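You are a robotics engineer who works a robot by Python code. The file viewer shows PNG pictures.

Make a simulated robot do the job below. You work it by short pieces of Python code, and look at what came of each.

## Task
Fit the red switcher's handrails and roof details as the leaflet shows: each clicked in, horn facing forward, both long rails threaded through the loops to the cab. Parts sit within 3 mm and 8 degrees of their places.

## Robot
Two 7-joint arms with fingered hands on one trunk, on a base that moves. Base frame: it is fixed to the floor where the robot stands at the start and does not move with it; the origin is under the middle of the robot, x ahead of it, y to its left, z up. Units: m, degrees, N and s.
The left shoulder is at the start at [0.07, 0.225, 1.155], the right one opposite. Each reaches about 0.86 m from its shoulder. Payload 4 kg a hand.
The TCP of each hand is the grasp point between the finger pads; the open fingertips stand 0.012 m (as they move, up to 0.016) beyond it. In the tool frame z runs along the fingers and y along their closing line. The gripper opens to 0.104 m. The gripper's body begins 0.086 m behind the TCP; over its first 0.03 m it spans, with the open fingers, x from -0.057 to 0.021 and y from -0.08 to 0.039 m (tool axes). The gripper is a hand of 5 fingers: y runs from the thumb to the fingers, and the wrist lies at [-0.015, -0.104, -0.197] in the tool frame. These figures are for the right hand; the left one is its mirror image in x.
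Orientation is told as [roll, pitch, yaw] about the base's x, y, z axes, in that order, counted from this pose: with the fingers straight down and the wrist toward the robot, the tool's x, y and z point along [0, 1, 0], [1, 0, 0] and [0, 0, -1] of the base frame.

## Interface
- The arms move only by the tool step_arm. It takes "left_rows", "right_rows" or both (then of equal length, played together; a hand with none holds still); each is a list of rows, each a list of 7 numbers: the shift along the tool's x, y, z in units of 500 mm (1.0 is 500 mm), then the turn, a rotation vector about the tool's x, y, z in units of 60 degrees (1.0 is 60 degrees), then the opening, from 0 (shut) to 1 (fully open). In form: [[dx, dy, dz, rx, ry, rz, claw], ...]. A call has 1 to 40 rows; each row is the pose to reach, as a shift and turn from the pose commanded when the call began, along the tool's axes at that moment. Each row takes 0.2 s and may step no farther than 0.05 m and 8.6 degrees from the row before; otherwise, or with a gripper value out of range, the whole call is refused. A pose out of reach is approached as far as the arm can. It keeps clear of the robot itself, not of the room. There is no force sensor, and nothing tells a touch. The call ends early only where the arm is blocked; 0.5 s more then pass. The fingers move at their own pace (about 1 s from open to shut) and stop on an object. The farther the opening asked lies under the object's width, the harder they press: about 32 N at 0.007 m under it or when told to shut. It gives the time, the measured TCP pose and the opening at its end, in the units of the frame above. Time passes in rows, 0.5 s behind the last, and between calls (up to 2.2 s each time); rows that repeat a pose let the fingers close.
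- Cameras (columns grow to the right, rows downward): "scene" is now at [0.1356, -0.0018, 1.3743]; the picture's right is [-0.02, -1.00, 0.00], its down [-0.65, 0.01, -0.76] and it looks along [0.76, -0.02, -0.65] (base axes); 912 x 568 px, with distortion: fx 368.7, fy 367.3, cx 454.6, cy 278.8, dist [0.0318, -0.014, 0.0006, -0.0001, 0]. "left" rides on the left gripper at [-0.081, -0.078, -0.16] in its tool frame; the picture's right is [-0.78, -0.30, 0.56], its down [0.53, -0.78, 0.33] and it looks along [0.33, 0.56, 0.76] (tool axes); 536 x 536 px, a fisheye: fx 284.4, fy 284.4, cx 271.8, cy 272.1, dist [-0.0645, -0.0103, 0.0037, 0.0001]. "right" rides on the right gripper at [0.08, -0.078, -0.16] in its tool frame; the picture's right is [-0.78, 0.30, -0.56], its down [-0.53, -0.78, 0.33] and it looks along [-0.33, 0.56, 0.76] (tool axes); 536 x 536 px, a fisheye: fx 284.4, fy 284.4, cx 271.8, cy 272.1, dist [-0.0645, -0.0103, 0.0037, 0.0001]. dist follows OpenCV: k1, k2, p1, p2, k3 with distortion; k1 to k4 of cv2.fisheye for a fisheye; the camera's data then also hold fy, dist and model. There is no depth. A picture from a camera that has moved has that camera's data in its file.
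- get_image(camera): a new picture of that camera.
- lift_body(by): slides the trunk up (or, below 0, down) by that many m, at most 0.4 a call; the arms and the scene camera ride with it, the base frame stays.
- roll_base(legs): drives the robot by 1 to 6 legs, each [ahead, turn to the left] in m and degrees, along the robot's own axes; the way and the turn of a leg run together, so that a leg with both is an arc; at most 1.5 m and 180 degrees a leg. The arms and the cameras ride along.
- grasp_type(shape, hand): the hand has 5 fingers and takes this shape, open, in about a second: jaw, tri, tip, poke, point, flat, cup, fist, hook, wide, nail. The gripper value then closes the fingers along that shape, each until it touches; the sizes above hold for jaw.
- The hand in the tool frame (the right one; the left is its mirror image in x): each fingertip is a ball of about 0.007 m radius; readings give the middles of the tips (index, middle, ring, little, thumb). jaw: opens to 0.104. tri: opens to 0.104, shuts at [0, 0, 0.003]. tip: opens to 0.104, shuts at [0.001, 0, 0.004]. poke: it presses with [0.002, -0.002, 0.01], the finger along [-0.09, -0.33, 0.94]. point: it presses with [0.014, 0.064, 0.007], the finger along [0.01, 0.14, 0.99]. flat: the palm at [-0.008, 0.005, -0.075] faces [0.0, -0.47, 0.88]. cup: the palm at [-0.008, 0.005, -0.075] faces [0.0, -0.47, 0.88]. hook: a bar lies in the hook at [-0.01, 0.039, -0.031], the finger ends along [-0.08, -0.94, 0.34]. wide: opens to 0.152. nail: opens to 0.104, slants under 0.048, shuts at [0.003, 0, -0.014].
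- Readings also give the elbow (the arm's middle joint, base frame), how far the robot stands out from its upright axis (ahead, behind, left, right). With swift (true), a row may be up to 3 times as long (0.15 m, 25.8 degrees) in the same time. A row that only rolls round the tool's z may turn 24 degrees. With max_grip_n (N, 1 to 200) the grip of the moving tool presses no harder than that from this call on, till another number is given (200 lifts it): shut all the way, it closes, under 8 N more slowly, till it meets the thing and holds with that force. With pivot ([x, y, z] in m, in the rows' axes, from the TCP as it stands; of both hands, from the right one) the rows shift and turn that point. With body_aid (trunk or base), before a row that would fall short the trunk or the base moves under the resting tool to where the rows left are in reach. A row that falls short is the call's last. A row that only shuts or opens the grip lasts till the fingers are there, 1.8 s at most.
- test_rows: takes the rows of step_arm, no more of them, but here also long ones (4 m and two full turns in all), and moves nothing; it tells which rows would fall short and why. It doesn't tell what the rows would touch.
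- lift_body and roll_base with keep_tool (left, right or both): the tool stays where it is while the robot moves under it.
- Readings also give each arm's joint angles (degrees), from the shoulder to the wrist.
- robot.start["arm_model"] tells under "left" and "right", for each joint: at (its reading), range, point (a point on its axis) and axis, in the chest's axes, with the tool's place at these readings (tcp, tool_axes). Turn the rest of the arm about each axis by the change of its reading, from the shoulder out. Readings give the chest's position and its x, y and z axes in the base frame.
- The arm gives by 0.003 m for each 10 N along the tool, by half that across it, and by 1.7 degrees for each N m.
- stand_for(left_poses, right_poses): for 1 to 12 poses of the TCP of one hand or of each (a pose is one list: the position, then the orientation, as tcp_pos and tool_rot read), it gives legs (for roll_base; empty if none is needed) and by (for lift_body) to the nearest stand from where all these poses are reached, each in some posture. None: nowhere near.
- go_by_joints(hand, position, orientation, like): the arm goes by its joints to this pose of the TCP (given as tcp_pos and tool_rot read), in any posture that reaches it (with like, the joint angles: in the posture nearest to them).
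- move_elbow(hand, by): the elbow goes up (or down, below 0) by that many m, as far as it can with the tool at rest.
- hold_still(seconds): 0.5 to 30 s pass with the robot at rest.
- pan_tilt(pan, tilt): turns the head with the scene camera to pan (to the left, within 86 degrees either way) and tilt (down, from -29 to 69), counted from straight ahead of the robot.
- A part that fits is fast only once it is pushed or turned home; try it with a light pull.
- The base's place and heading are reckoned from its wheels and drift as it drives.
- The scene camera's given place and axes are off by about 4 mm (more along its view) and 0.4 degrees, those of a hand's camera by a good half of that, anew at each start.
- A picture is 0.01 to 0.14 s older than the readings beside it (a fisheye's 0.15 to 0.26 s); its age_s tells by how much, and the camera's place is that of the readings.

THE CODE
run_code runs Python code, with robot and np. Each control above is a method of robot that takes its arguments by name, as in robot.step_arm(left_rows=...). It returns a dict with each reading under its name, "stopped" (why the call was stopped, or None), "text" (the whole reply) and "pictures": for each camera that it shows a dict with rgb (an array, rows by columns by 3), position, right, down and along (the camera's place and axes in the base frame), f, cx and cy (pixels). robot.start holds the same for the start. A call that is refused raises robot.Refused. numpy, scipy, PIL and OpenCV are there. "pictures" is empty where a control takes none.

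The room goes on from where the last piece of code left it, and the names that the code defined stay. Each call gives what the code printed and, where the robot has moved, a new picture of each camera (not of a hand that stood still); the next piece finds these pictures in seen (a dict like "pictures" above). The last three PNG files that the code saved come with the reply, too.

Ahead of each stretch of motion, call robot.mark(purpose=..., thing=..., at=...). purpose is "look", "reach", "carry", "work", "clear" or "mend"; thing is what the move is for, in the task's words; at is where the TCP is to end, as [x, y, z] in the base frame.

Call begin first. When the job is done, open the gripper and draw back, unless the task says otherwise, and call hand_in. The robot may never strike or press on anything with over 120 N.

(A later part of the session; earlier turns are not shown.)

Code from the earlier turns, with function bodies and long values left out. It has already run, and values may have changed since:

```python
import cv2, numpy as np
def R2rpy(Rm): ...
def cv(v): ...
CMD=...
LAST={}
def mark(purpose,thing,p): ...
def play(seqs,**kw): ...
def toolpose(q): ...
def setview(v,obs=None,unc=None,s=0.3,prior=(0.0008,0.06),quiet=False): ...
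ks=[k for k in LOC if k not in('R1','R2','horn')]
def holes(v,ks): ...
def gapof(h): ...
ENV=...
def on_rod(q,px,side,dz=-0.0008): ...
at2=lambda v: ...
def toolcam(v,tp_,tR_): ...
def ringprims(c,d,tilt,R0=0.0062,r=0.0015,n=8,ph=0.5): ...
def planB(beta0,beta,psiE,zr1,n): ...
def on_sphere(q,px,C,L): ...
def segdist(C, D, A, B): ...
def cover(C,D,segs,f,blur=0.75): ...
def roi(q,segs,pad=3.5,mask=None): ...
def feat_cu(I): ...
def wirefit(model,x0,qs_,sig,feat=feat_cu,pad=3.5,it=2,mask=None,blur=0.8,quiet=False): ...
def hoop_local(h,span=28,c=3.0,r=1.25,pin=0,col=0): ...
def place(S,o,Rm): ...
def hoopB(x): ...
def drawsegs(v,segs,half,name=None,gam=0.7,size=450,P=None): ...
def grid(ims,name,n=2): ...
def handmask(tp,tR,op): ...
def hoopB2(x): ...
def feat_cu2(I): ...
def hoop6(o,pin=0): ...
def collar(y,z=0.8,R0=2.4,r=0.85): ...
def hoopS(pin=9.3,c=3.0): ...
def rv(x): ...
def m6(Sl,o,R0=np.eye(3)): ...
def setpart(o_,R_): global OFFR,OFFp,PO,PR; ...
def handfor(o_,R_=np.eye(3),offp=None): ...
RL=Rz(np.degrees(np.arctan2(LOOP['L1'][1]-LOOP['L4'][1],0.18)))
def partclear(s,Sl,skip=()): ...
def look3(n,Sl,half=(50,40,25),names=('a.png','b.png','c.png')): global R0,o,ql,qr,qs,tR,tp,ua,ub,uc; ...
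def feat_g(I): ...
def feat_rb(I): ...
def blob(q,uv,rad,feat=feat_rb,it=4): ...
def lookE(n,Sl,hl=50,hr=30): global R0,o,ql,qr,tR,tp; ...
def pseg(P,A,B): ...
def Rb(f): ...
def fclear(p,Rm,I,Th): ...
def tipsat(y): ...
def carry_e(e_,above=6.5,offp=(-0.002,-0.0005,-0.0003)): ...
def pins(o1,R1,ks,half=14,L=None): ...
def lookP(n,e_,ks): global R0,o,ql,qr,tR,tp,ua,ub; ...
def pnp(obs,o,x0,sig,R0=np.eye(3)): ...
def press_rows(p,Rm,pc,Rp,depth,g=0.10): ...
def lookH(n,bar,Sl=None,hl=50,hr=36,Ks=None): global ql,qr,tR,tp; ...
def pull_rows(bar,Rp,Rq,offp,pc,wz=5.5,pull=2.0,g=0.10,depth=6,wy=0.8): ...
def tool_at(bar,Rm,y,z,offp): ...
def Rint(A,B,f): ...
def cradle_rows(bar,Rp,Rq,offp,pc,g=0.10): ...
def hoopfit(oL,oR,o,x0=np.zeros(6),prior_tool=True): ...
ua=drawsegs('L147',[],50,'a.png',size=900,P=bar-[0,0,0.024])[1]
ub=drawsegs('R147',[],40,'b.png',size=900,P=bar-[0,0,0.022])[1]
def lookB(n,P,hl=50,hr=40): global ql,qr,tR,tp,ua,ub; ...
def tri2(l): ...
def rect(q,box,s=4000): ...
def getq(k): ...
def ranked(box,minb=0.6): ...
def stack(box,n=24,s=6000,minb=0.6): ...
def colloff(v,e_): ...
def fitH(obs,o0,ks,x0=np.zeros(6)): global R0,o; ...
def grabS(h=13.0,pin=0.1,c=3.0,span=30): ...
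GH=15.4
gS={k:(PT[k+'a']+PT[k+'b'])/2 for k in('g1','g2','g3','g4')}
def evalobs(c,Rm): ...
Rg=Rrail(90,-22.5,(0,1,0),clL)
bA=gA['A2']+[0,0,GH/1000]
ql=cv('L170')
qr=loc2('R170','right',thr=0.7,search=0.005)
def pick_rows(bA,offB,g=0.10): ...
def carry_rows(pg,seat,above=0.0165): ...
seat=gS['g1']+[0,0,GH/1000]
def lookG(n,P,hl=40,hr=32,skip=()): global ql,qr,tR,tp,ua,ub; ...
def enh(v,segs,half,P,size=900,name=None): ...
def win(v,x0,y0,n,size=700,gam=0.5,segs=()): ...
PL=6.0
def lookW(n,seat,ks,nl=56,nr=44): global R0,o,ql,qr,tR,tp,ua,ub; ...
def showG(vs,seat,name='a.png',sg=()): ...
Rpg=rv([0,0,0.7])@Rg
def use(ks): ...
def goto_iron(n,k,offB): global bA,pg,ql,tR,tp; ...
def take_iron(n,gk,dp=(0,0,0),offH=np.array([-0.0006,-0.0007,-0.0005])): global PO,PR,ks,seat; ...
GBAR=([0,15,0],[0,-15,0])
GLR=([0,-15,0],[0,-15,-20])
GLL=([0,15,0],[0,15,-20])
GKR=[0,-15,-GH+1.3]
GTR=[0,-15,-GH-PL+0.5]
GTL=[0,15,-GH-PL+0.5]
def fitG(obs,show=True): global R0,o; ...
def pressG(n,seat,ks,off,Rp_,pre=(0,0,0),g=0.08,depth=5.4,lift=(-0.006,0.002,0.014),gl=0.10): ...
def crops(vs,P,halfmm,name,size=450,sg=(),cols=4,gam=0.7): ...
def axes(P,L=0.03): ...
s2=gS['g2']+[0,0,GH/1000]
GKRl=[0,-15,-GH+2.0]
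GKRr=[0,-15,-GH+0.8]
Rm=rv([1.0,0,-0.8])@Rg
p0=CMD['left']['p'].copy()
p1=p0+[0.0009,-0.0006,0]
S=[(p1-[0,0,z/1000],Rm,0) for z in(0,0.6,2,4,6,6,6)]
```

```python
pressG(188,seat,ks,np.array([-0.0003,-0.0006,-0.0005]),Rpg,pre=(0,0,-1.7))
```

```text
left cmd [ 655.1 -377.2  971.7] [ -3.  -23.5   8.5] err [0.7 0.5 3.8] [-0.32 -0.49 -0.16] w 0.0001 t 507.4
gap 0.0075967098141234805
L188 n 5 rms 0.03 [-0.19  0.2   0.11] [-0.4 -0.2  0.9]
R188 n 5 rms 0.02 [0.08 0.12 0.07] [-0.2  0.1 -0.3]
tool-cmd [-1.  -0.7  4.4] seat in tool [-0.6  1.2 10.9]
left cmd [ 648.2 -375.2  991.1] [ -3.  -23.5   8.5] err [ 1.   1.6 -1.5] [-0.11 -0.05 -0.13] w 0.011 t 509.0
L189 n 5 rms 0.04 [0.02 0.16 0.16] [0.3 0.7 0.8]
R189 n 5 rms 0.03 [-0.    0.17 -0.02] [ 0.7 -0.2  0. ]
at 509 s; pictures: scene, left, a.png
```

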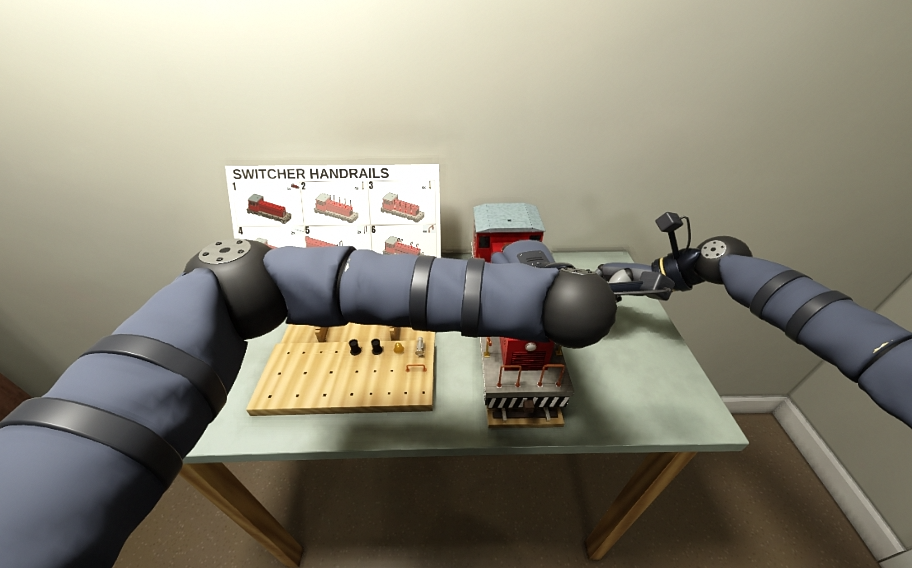

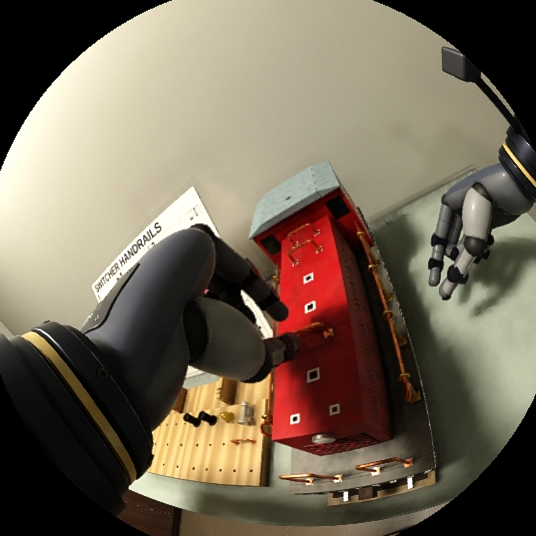

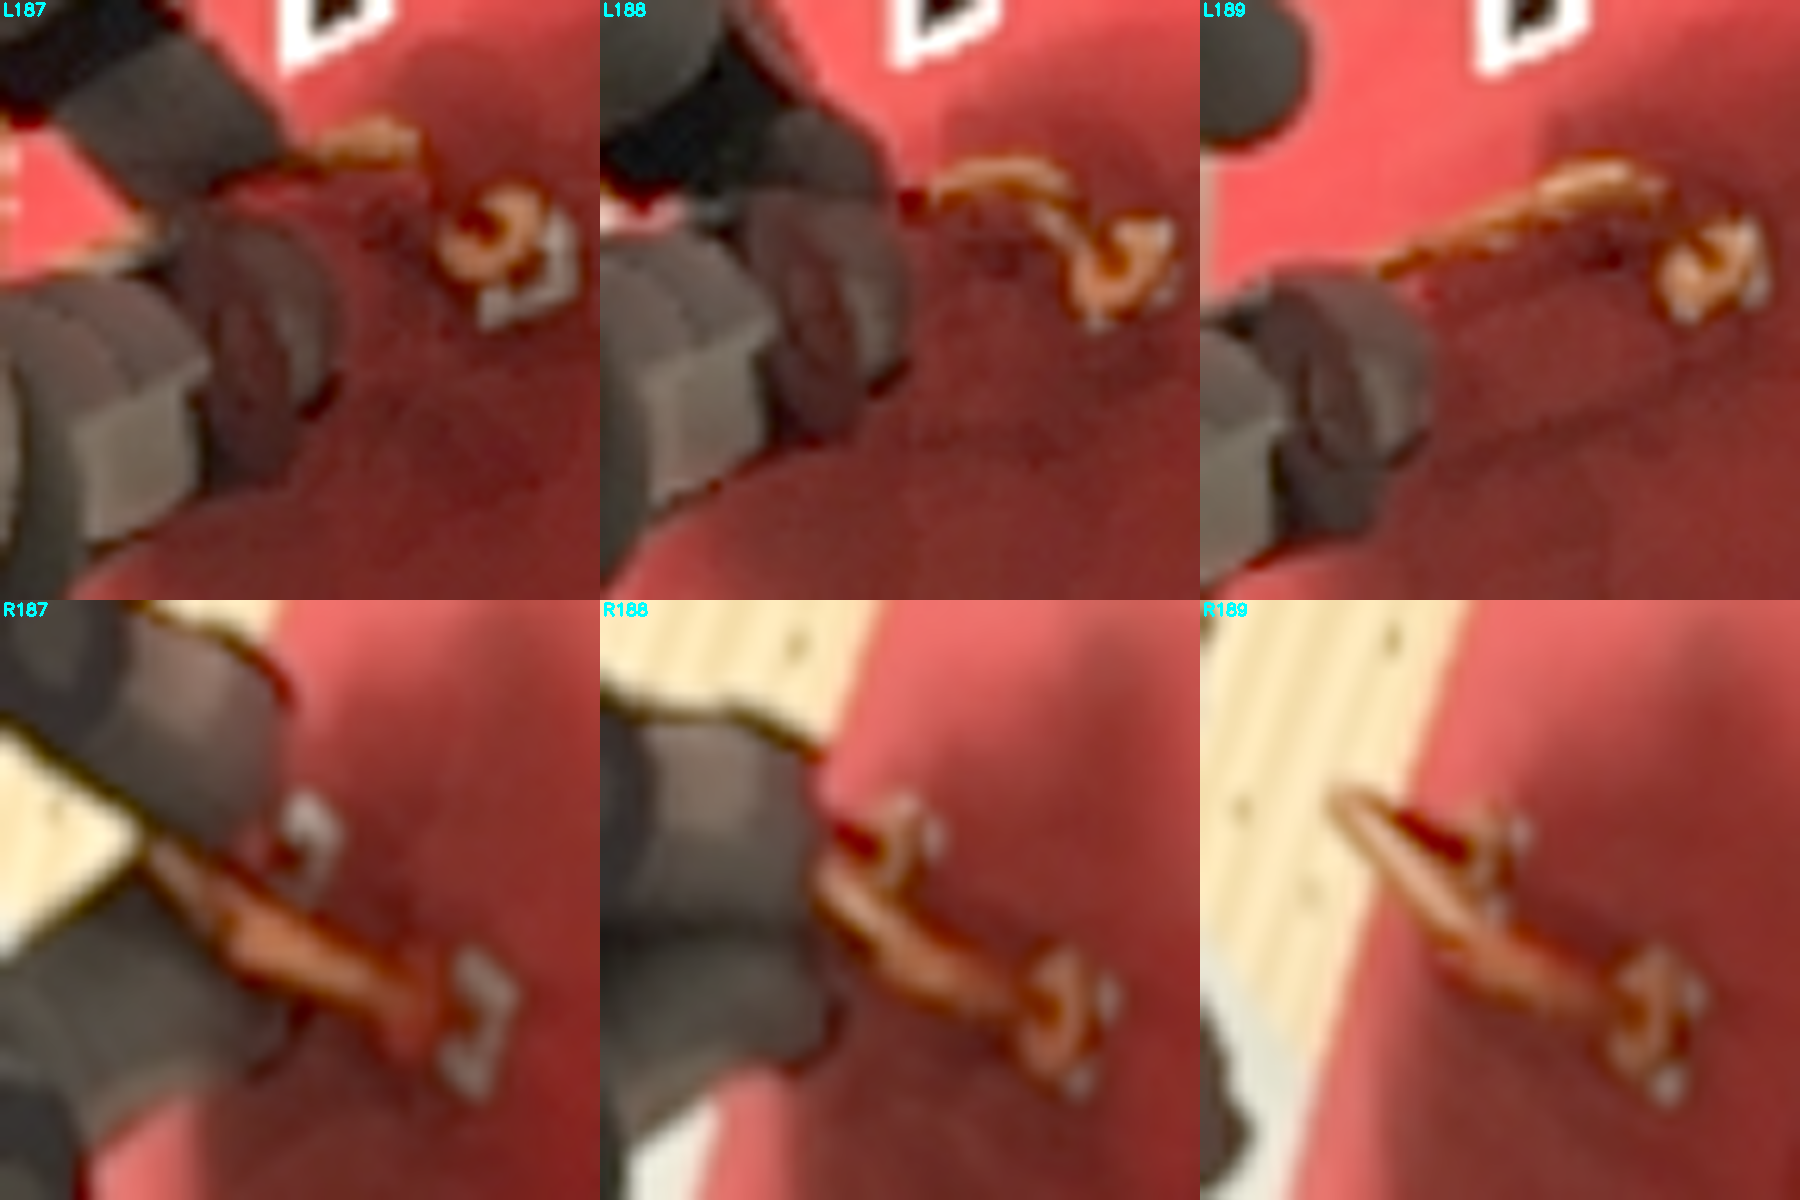

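```python
use(['g3a','g3b']);ENV['g3']=(gS['g3']-[0.004,0.019,0],gS['g3']+[0.004,0.019,0.017])
offB=np.array([-0.0009,-0.0010,-0.0016])
goto_iron(190,'A4',offB)
holes('L190',['h03','hA1a','hA1b','hA2a','hA2b']);setview('L190',prior=(0.002,0.2));tp,tR=toolpose(cv('L190'));print('tool-cmd',((tp-CMD['left']['p'])*1000).round(1),'bar in tool',(tR.T@(bA-tp)*1000).round(1))
drawsegs('L190',place(grabS(GH),bA,RL),45,'a.png',size=900)
```

```text
[(17, 'g3'), (27, 'g3'), (44, 'hood'), (39, 'stL'), (53, 'stL'), (70, 'stL'), (70, 'board'), (42, 'board'), (21, 'board'), (13, 'board'), (9, 'board')] [[-5.0, -17.0, 61.0], [-8.0, -6.0, 33.0], [-5.0, -0.0, 12.0], [-2.0, -0.0, 5.0], [0.0, 0.0, 0.0]]
left cmd [ 626.3 -197.4  839.6] [ -3.  -23.5   7.8] err [-0.5  0.8 -1.4] [ 0.01 -0.24 -0.09] w 0.0106 t 511.9
tool-cmd [-0.1 -0.1 -0.4] bar in tool [-1.5 -0.4  7.1]
h03 [-1.15 -1.56] hA1a [-1.35 -1.8 ] hA1b [-1.63 -1.99] hA2a [-1.43 -1.77] hA2b [-1.75 -2.08] 
L190 n 5 rms 0.11 [-0.04  0.02 -0.  ] [-1.1 -0.5 -1.1]
tool-cmd [-1.2 -0.6 -1.6] bar in tool [-1.2  1.2  6.4]
at 512 s; pictures: scene, left, a.png
```

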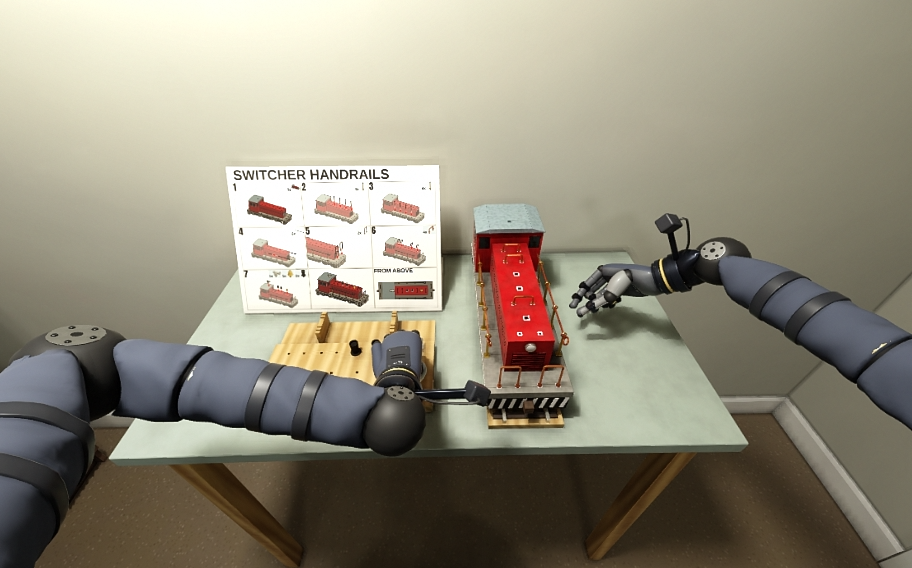

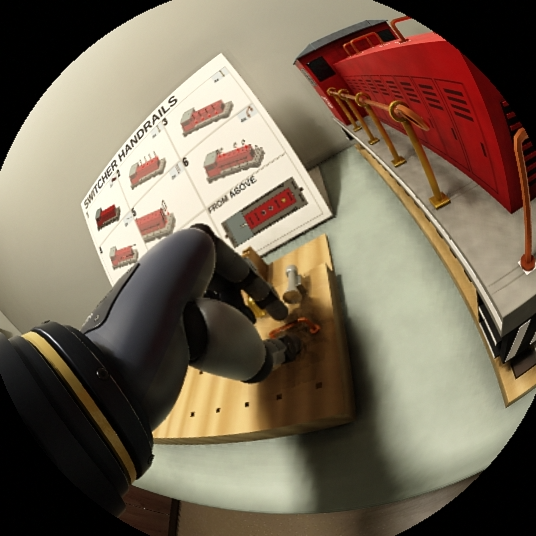

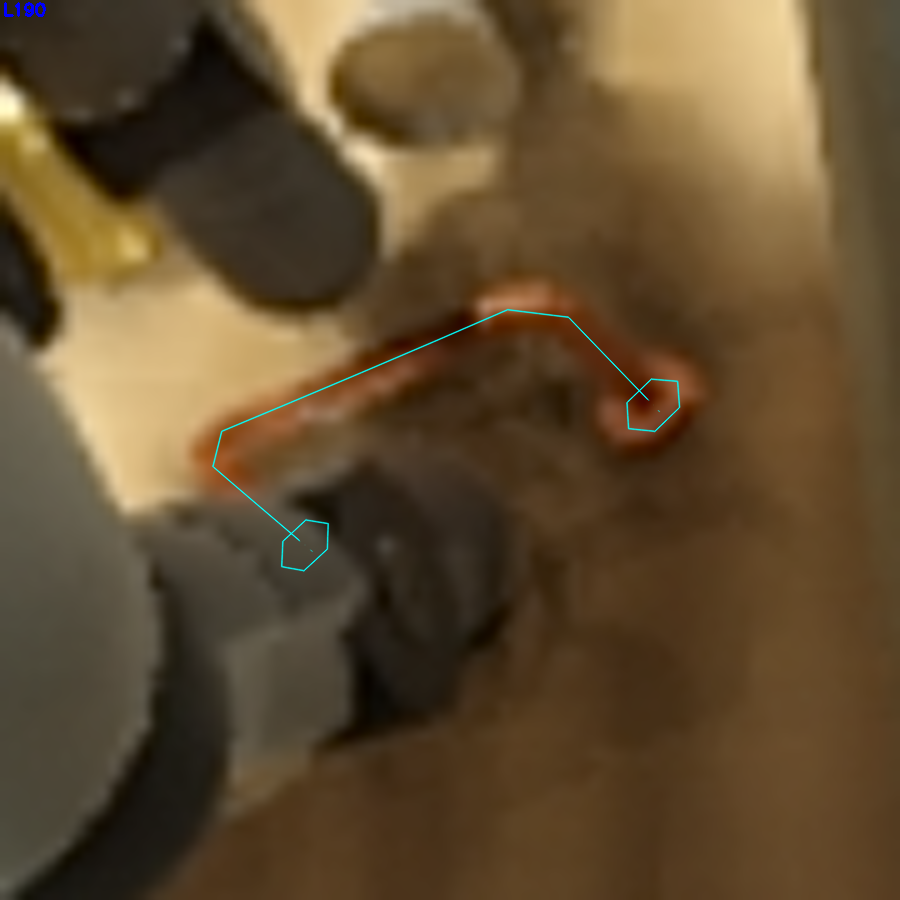

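```python
import inspect
take_iron(191,'g4',dp=(0,0,0), offH=np.array([-0.0003,-0.0007,-0.0005]))
```

```text
left cmd [ 626.3 -197.4  839.6] [ -3.  -23.5   7.8] err [-0.6  1.  -1.4] [ 0.01 -0.24 -0.09] w 0.001 t 513.4
gap 0.014685366866374158 [[-0.0011, 0.0081, 0.0038], [0.009, -0.0031, -0.0538], [0.025, -0.0074, -0.0617], [0.0357, -0.0063, -0.0659], [0.0004, -0.0065, 0.0033]]
PO by reading [-1.7 -0.4  7.1]
[(42, 0), (54, 12), (75, 33), (80, 61), (67, 58), (51, 34), (53, 37), (42, 26), (38, 24), (28, 14), (21, 7), (17, 3)]
left cmd [ 592.7 -377.5  981.1] [ -3.  -23.5   7.8] err [0.4 1.  0.7] [ 0.01 -0.24 -0.09] w 0.0003 t 517.1
gap 0.014436758638974331 [[-0.0001, 0.007, 0.004], [0.0086, -0.0026, -0.055], [0.0249, -0.0062, -0.0623], [0.0368, -0.0072, -0.0679], [0.0004, -0.0074, 0.0031]]
L192 n 3 rms 0.05 [ 0.02 -0.04  0.11] [-0.1  0.6  0.2]
R192 n 3 rms 0.01 [0.03 0.1  0.01] [ 0.5 -0.4 -0.2]
tool-cmd [-0.3 -0.2 -0.2]
g4a [0.11 0.5  3.94] g4b [0.05 0.5  3.96] rot [-0.03 -0.17 -0.24]
at 517 s; pictures: scene, left, c.png, a.png, b.png
```

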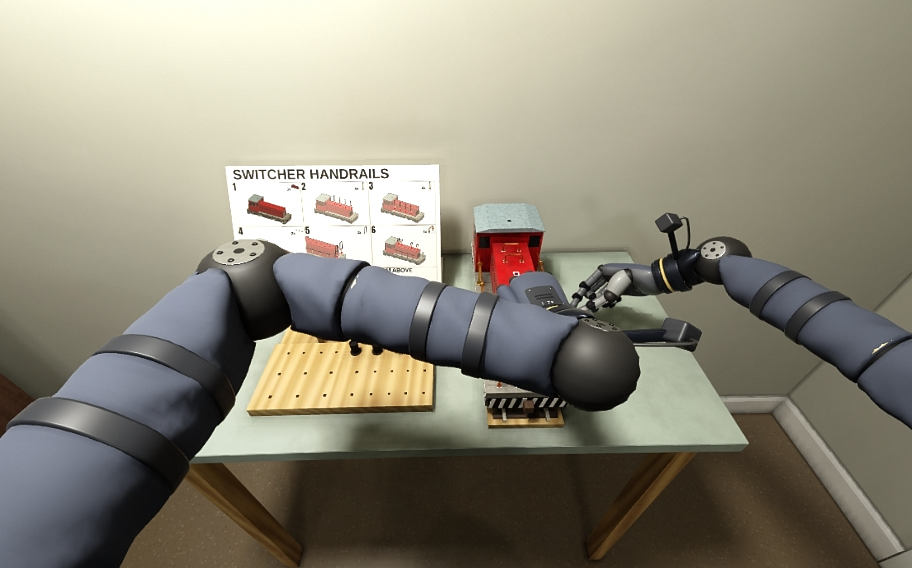

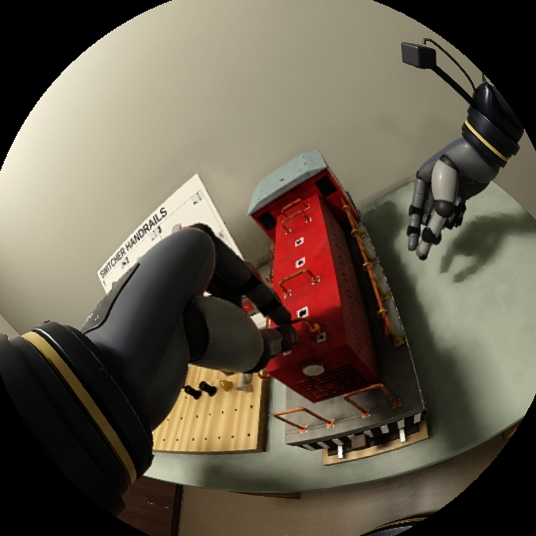

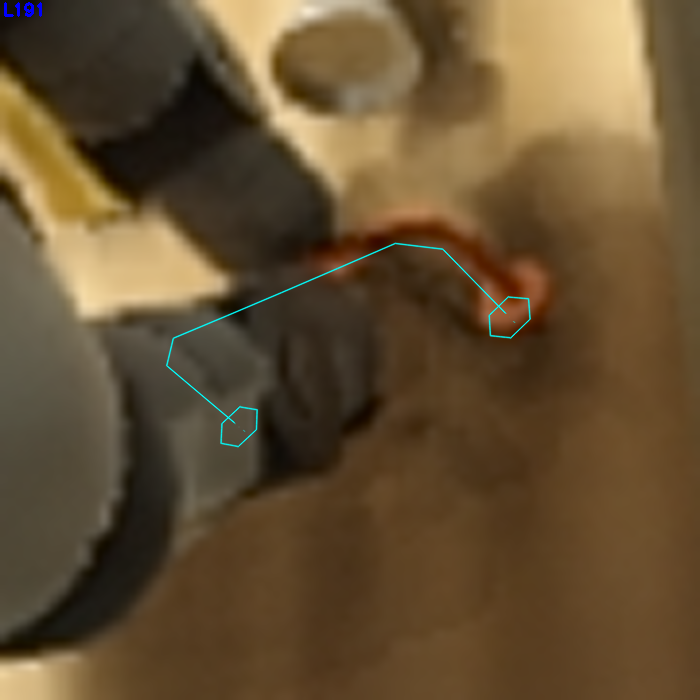

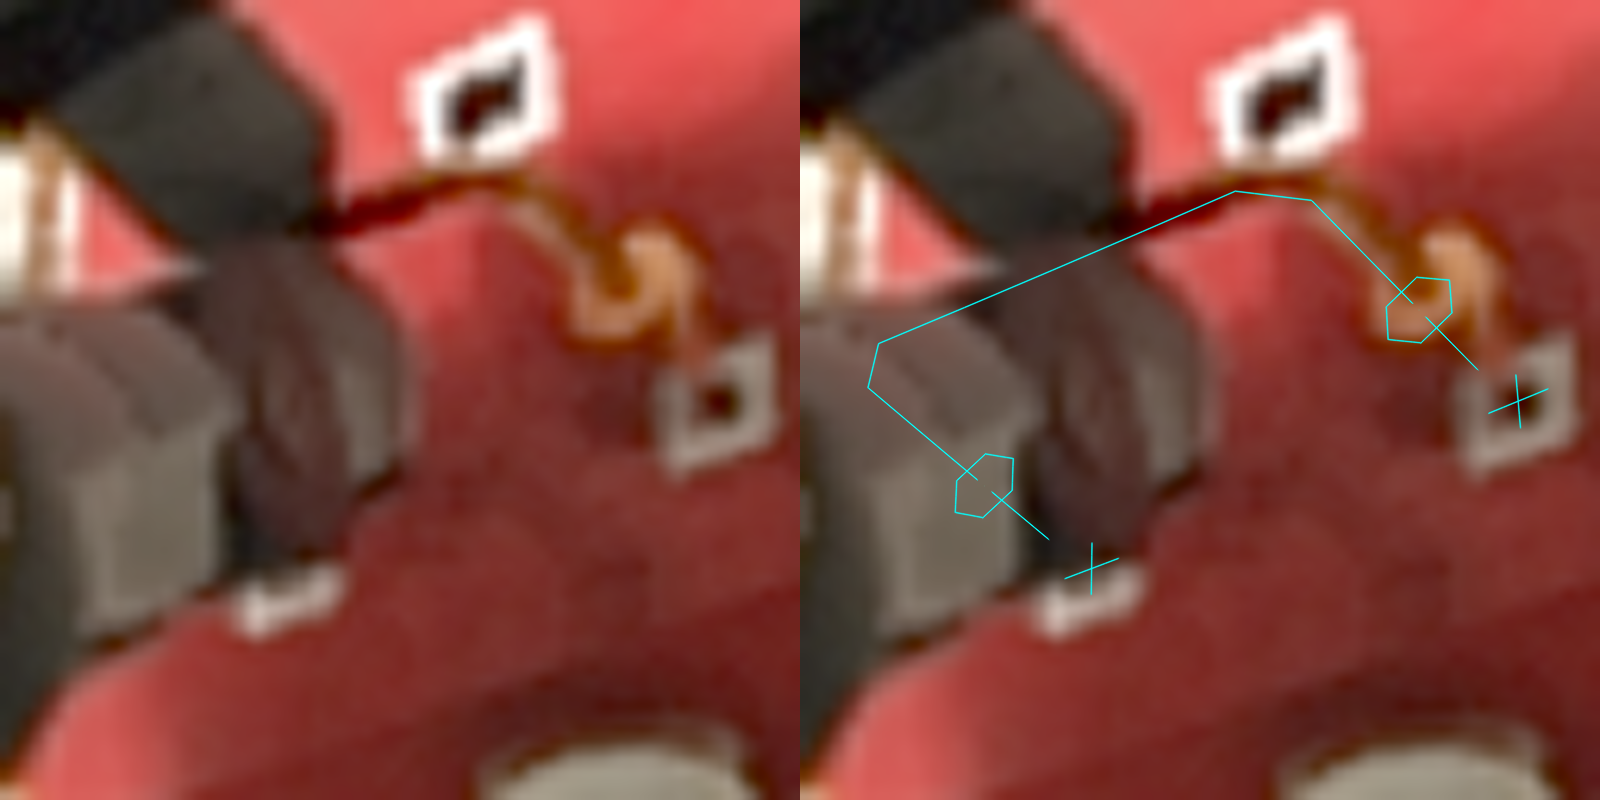

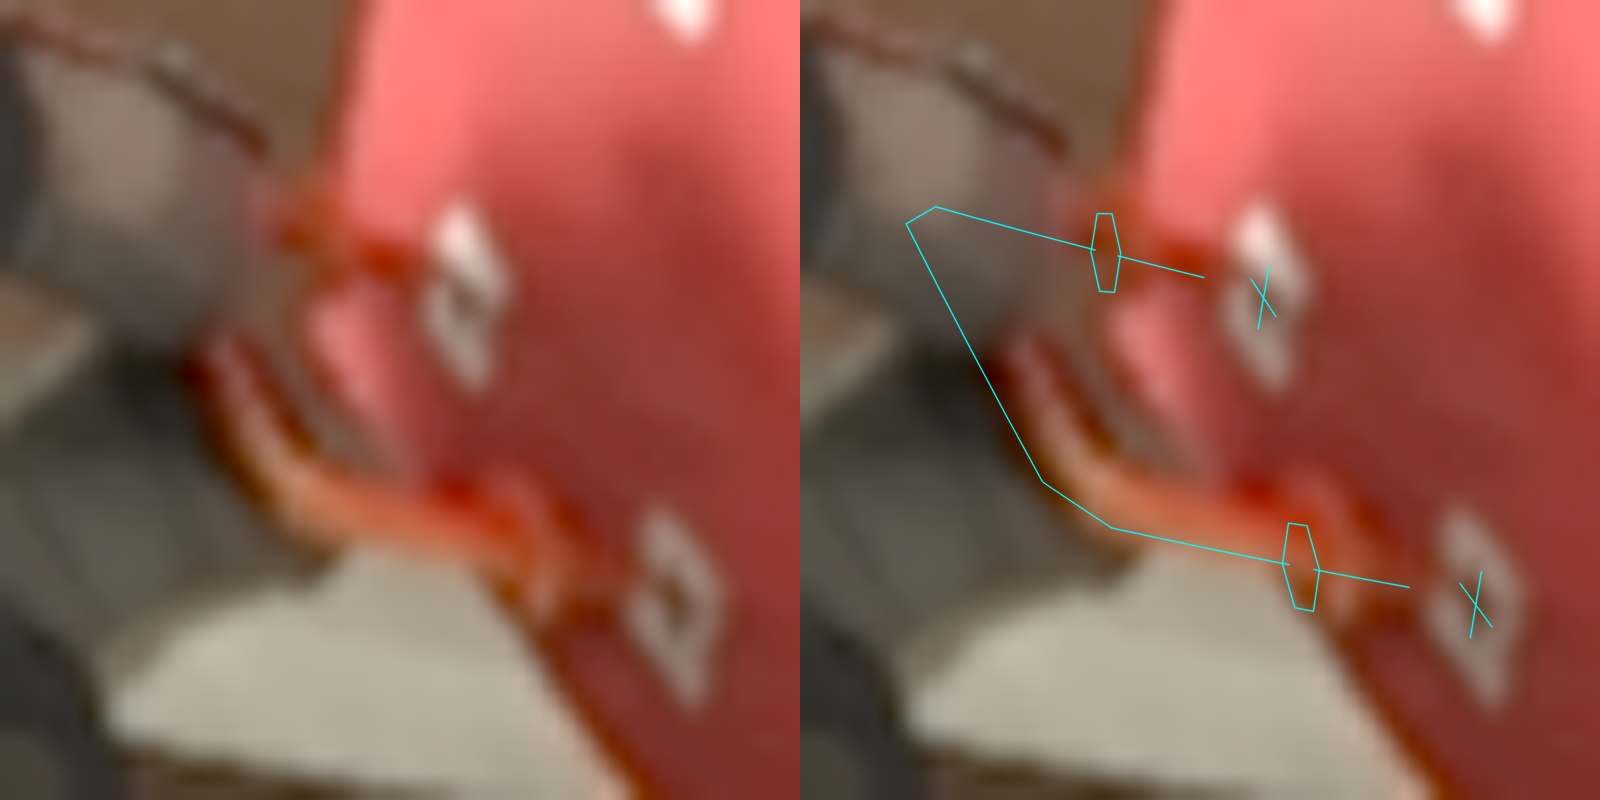

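```python
fitG([(ql,GBAR,ua(400,208),0.4),(ql,GBAR,ua(450,190),0.4),(ql,GLR,ua(570,232),0.5),(ql,GKR,ua(635,287),0.5),(ql,GLR,ua(698,350),0.7),
(qr,GBAR,ub(235,400),0.4),(qr,GBAR,ub(270,460),0.4),(qr,GLR,ub(400,515),0.4),(qr,GLR,ub(480,532),0.4),(qr,GKR,ub(530,545),0.7),(qr,GLL,ub(295,237),0.5),(qr,GLL,ub(385,260),0.4),(qr,GTL,ub(414,267),0.8)])
```

```text
pnp [ 1.01 -0.52 -1.54  0.39 -1.9   2.19] sd [0.26 0.36 0.28 1.34 1.2  0.78] res [-0.4  0.6  0.6 -0.4  0.4 -0.4 -0.2  0.1 -0.6 -0.  -0.3 -0.5 -0.2  0.3  0.6 -0.1]
g4a [1.26 0.13 2.51] g4b [2.34 0.15 2.33] rot [ 0.37 -2.07  1.95]
in tool [-0.8  1.4  7.2]
at 517 s; pictures: a.png
```

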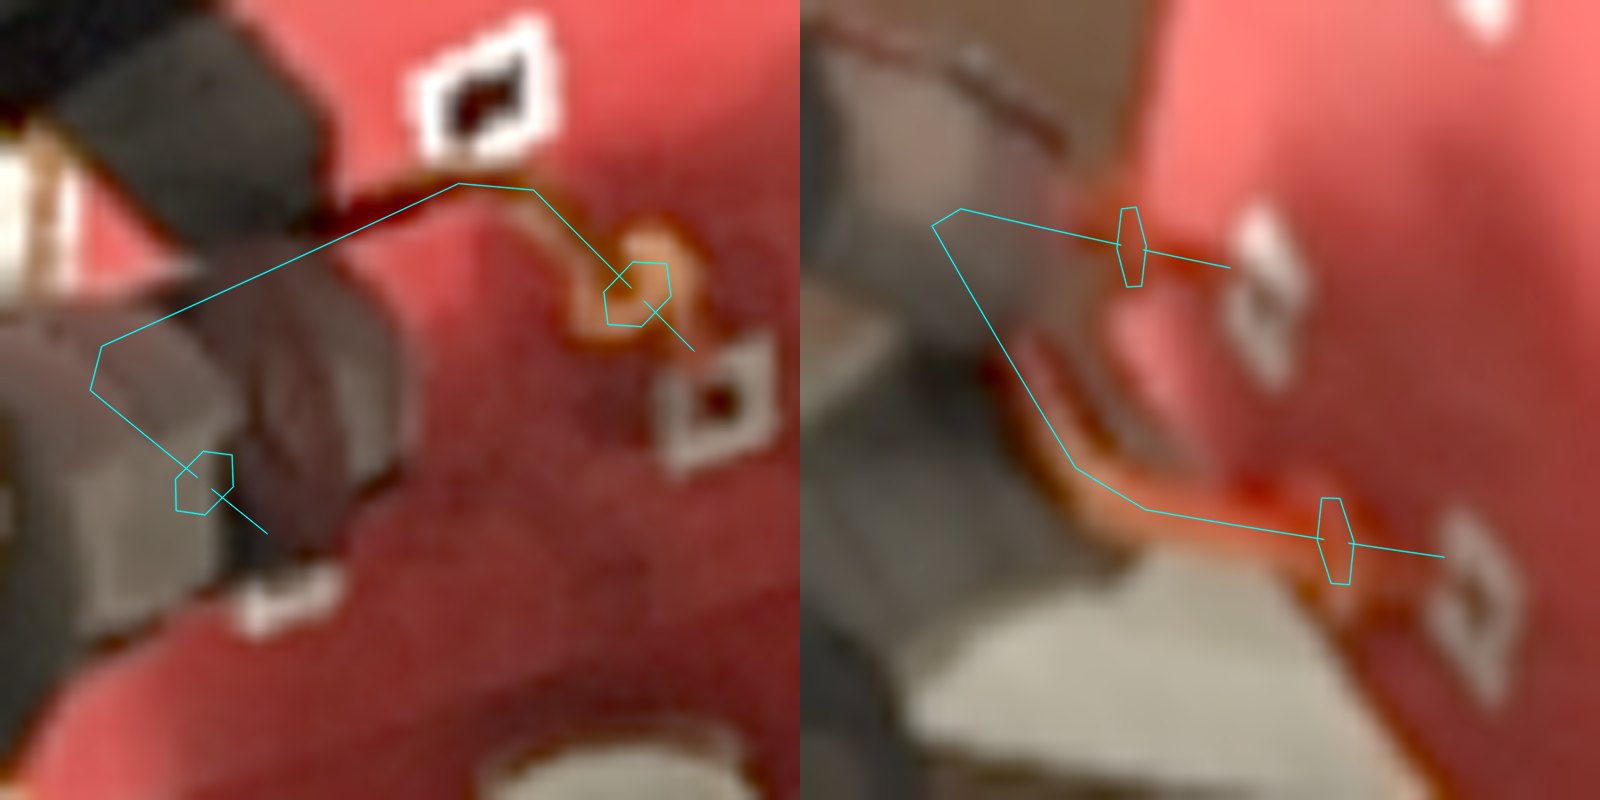

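```python
T=handfor(seat+[0,0,(PL+1.5)/1000],RL);p0=CMD['left']['p'].copy();R0_=CMD['left']['R'].copy()
print(((T[0]-p0)*1000).round(2),R2rpy(T[1]))
S=[((p0+T[0])/2,Rint(R0_,T[1],0.5),0)]+[T]*4
mark('carry','grab iron',T[0]);play({'left':S},max_grip_n=4);lookW(193,seat,ks,nl=64,nr=48)
```

```text
[-0.79  0.2  -0.76] [ -3.1103 -21.3632   5.7703]
left cmd [ 591.9 -377.3  980.4] [ -3.1 -21.4   5.8] err [ 1.3 -0.1 -1.2] [ 0.02 -0.14 -0.07] w 0.0003 t 518.2
L193 n 3 rms 0.03 [-0.12  0.2  -0.  ] [ 1.1 -0.6 -0.3]
R193 n 3 rms 0.01 [ 0.02  0.11 -0.01] [ 0.5 -0.6 -0.1]
tool-cmd [-0.7 -0.5 -0.8]
g4a [-0.55 -0.32  0.82] g4b [-0.54 -0.32  0.84] rot [-0.03  0.28 -0.11]
at 518 s; pictures: scene, a.png, b.png
```

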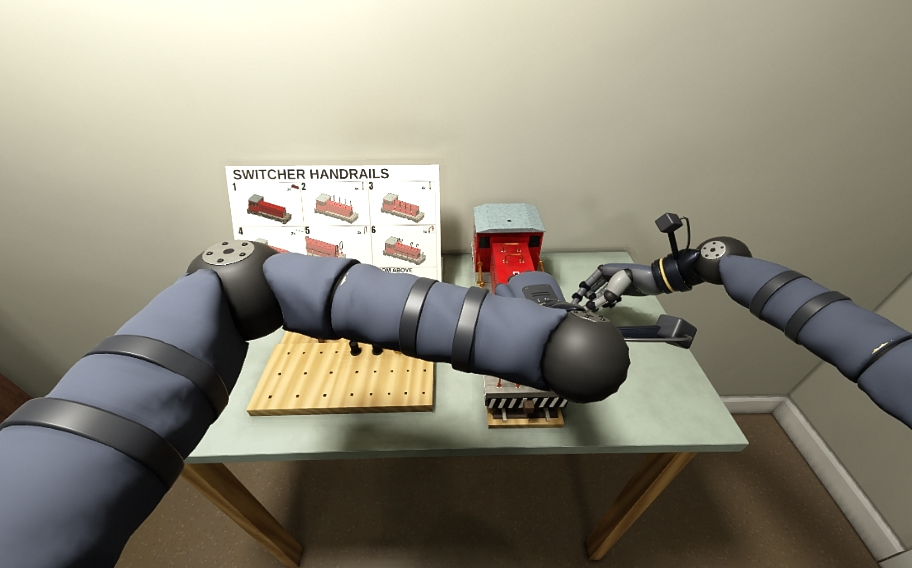

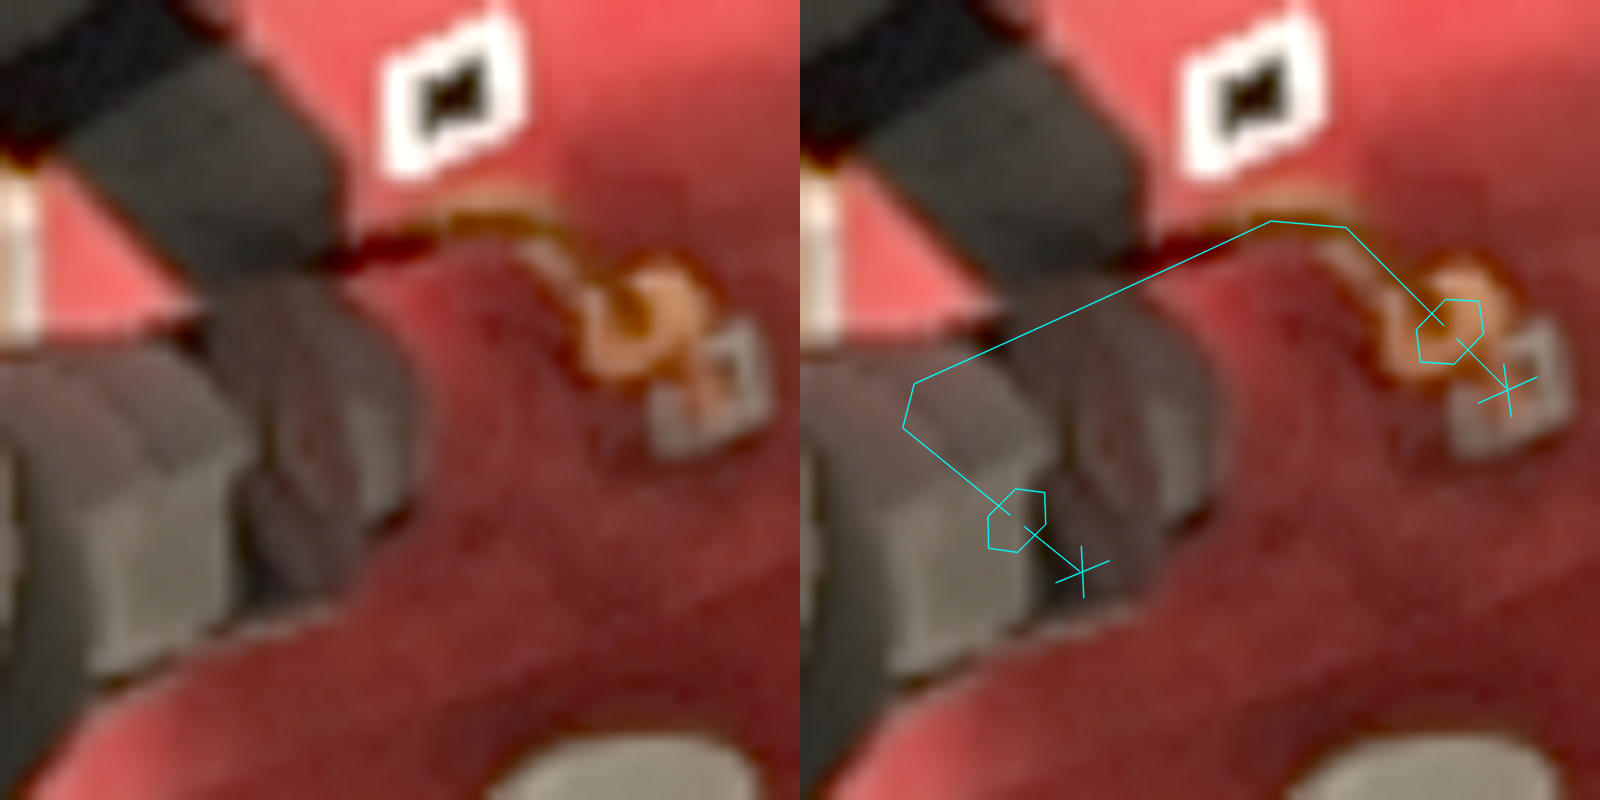

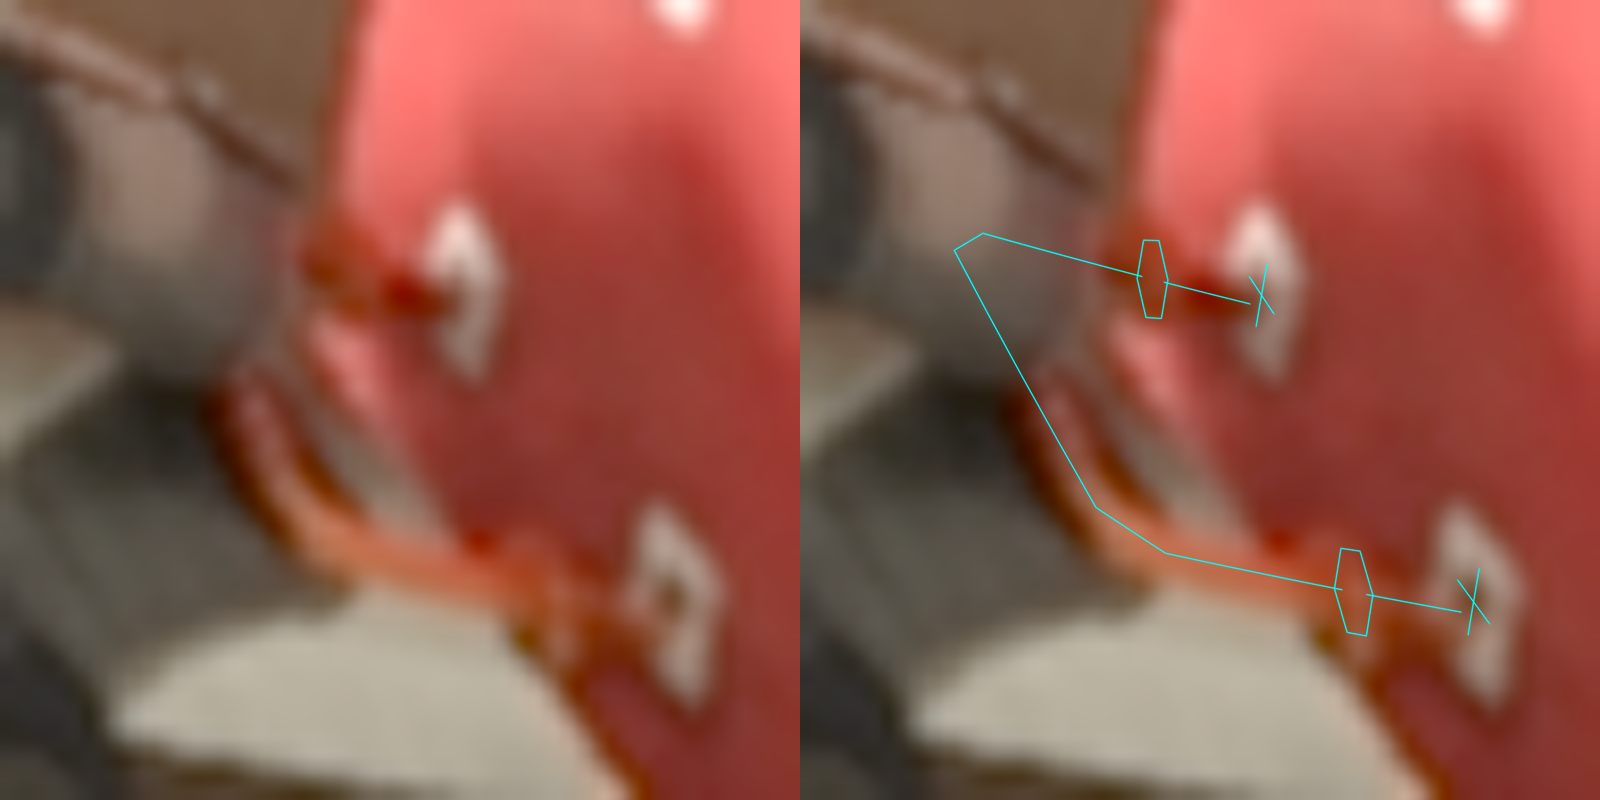

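```python
fitG([(ql,GBAR,ua(400,247),0.4),(ql,GBAR,ua(450,225),0.4),(ql,GLR,ua(575,262),0.5),(ql,GKR,ua(642,320),0.5),(ql,GLR,ua(700,392),0.6),
(qr,GBAR,ub(250,440),0.4),(qr,GBAR,ub(287,500),0.4),(qr,GLR,ub(400,562),0.4),(qr,GLR,ub(480,583),0.4),(qr,GKR,ub(550,603),0.7),(qr,GLR,ub(640,628),0.6),(qr,GLL,ub(325,265),0.5),(qr,GLL,ub(405,295),0.4),(qr,GTL,ub(448,303),0.7)])
```

```text
pnp [ 0.24  0.15  0.21 -1.12  1.58 -1.16] sd [0.25 0.32 0.26 1.17 1.11 0.74] res [-0.   0.2  0.2  0.2  1.2  0.7  0.6 -0.3 -0.3 -0.1 -1.2 -0.5  0.7 -0.5  0.3 -0.3  0.2]
g4a [-0.6  -0.58  0.75] g4b [-1.19 -0.57  1.37] rot [-1.15  1.86 -1.27]
in tool [-0.6  1.8  7.1]
at 518 s; pictures: a.png
```

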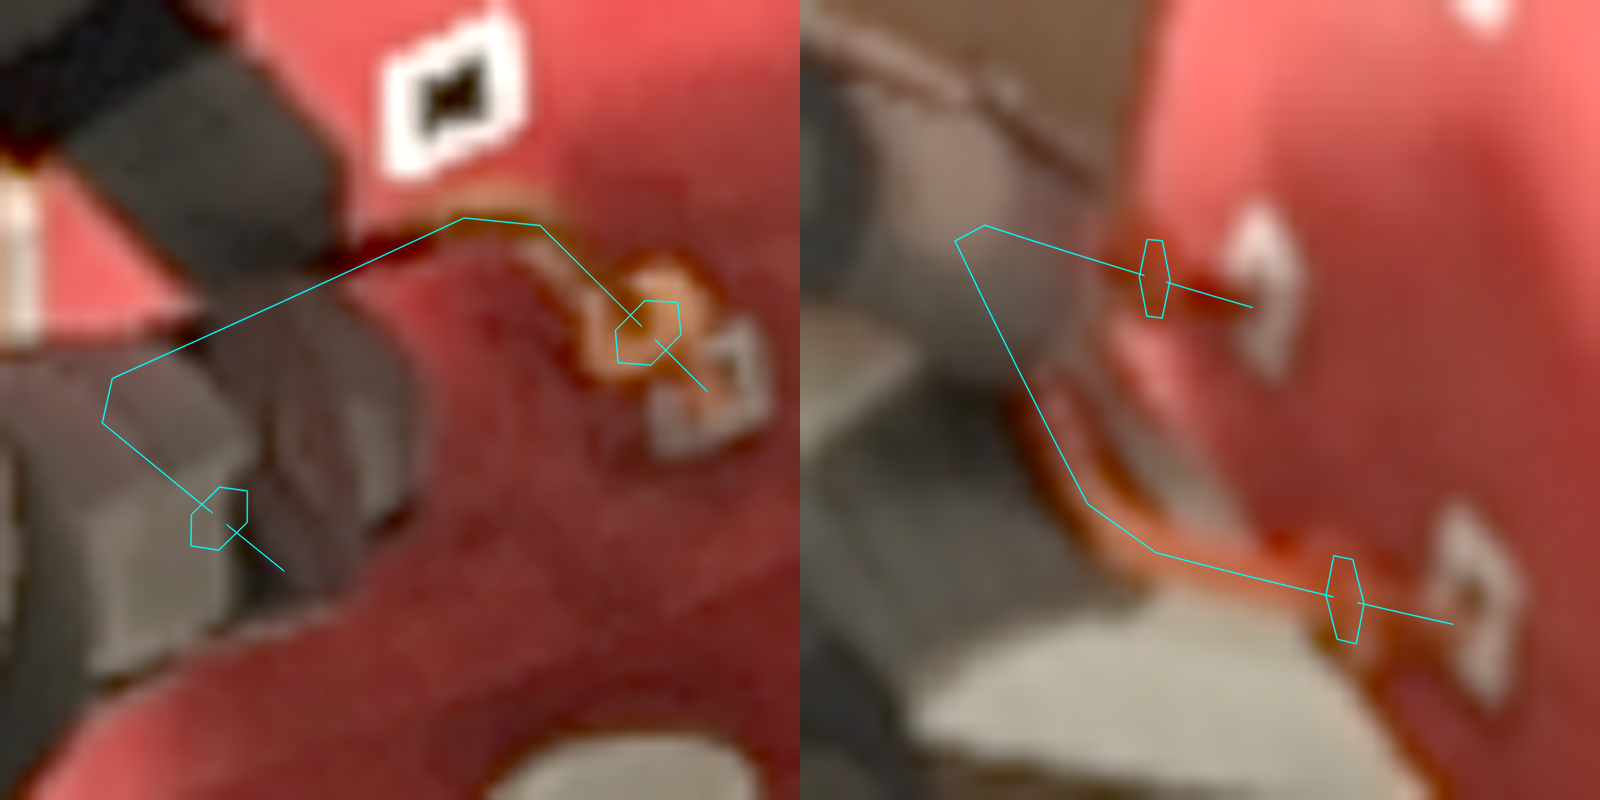

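```python
p0=CMD['left']['p'].copy();Rm=CMD['left']['R'].copy();d=np.array([0.9,0.4,0])/1000
S=[(p0+d,Rm,0),(p0+d+[0,0,-0.0008],Rm,0),(p0+d+[0,0,-0.0025],Rm,0)]+[(p0+d+[0,0,-0.0045],Rm,0)]*4
mark('carry','grab iron',S[-1][0]);play({'left':S},max_grip_n=4);lookW(194,seat,ks,nl=64,nr=48)
```

```text
left cmd [ 592.8 -376.9  975.9] [ -3.1 -21.4   5.8] err [ 0.4  0.9 -0.9] [-0.18  0.05 -0.14] w 0.0003 t 519.7
L194 n 3 rms 0.02 [-0.    0.04  0.11] [0.3 0.2 0.2]
R194 n 3 rms 0.02 [ 0.01  0.1  -0.03] [ 0.6 -0.5 -0.1]
tool-cmd [-0.5  0.4 -0.9]
g4a [ 0.63  0.76 -3.84] g4b [-0.02  0.78 -3.28] rot [-1.06  1.68 -1.39]
at 520 s; pictures: scene, left, a.png, b.png
```

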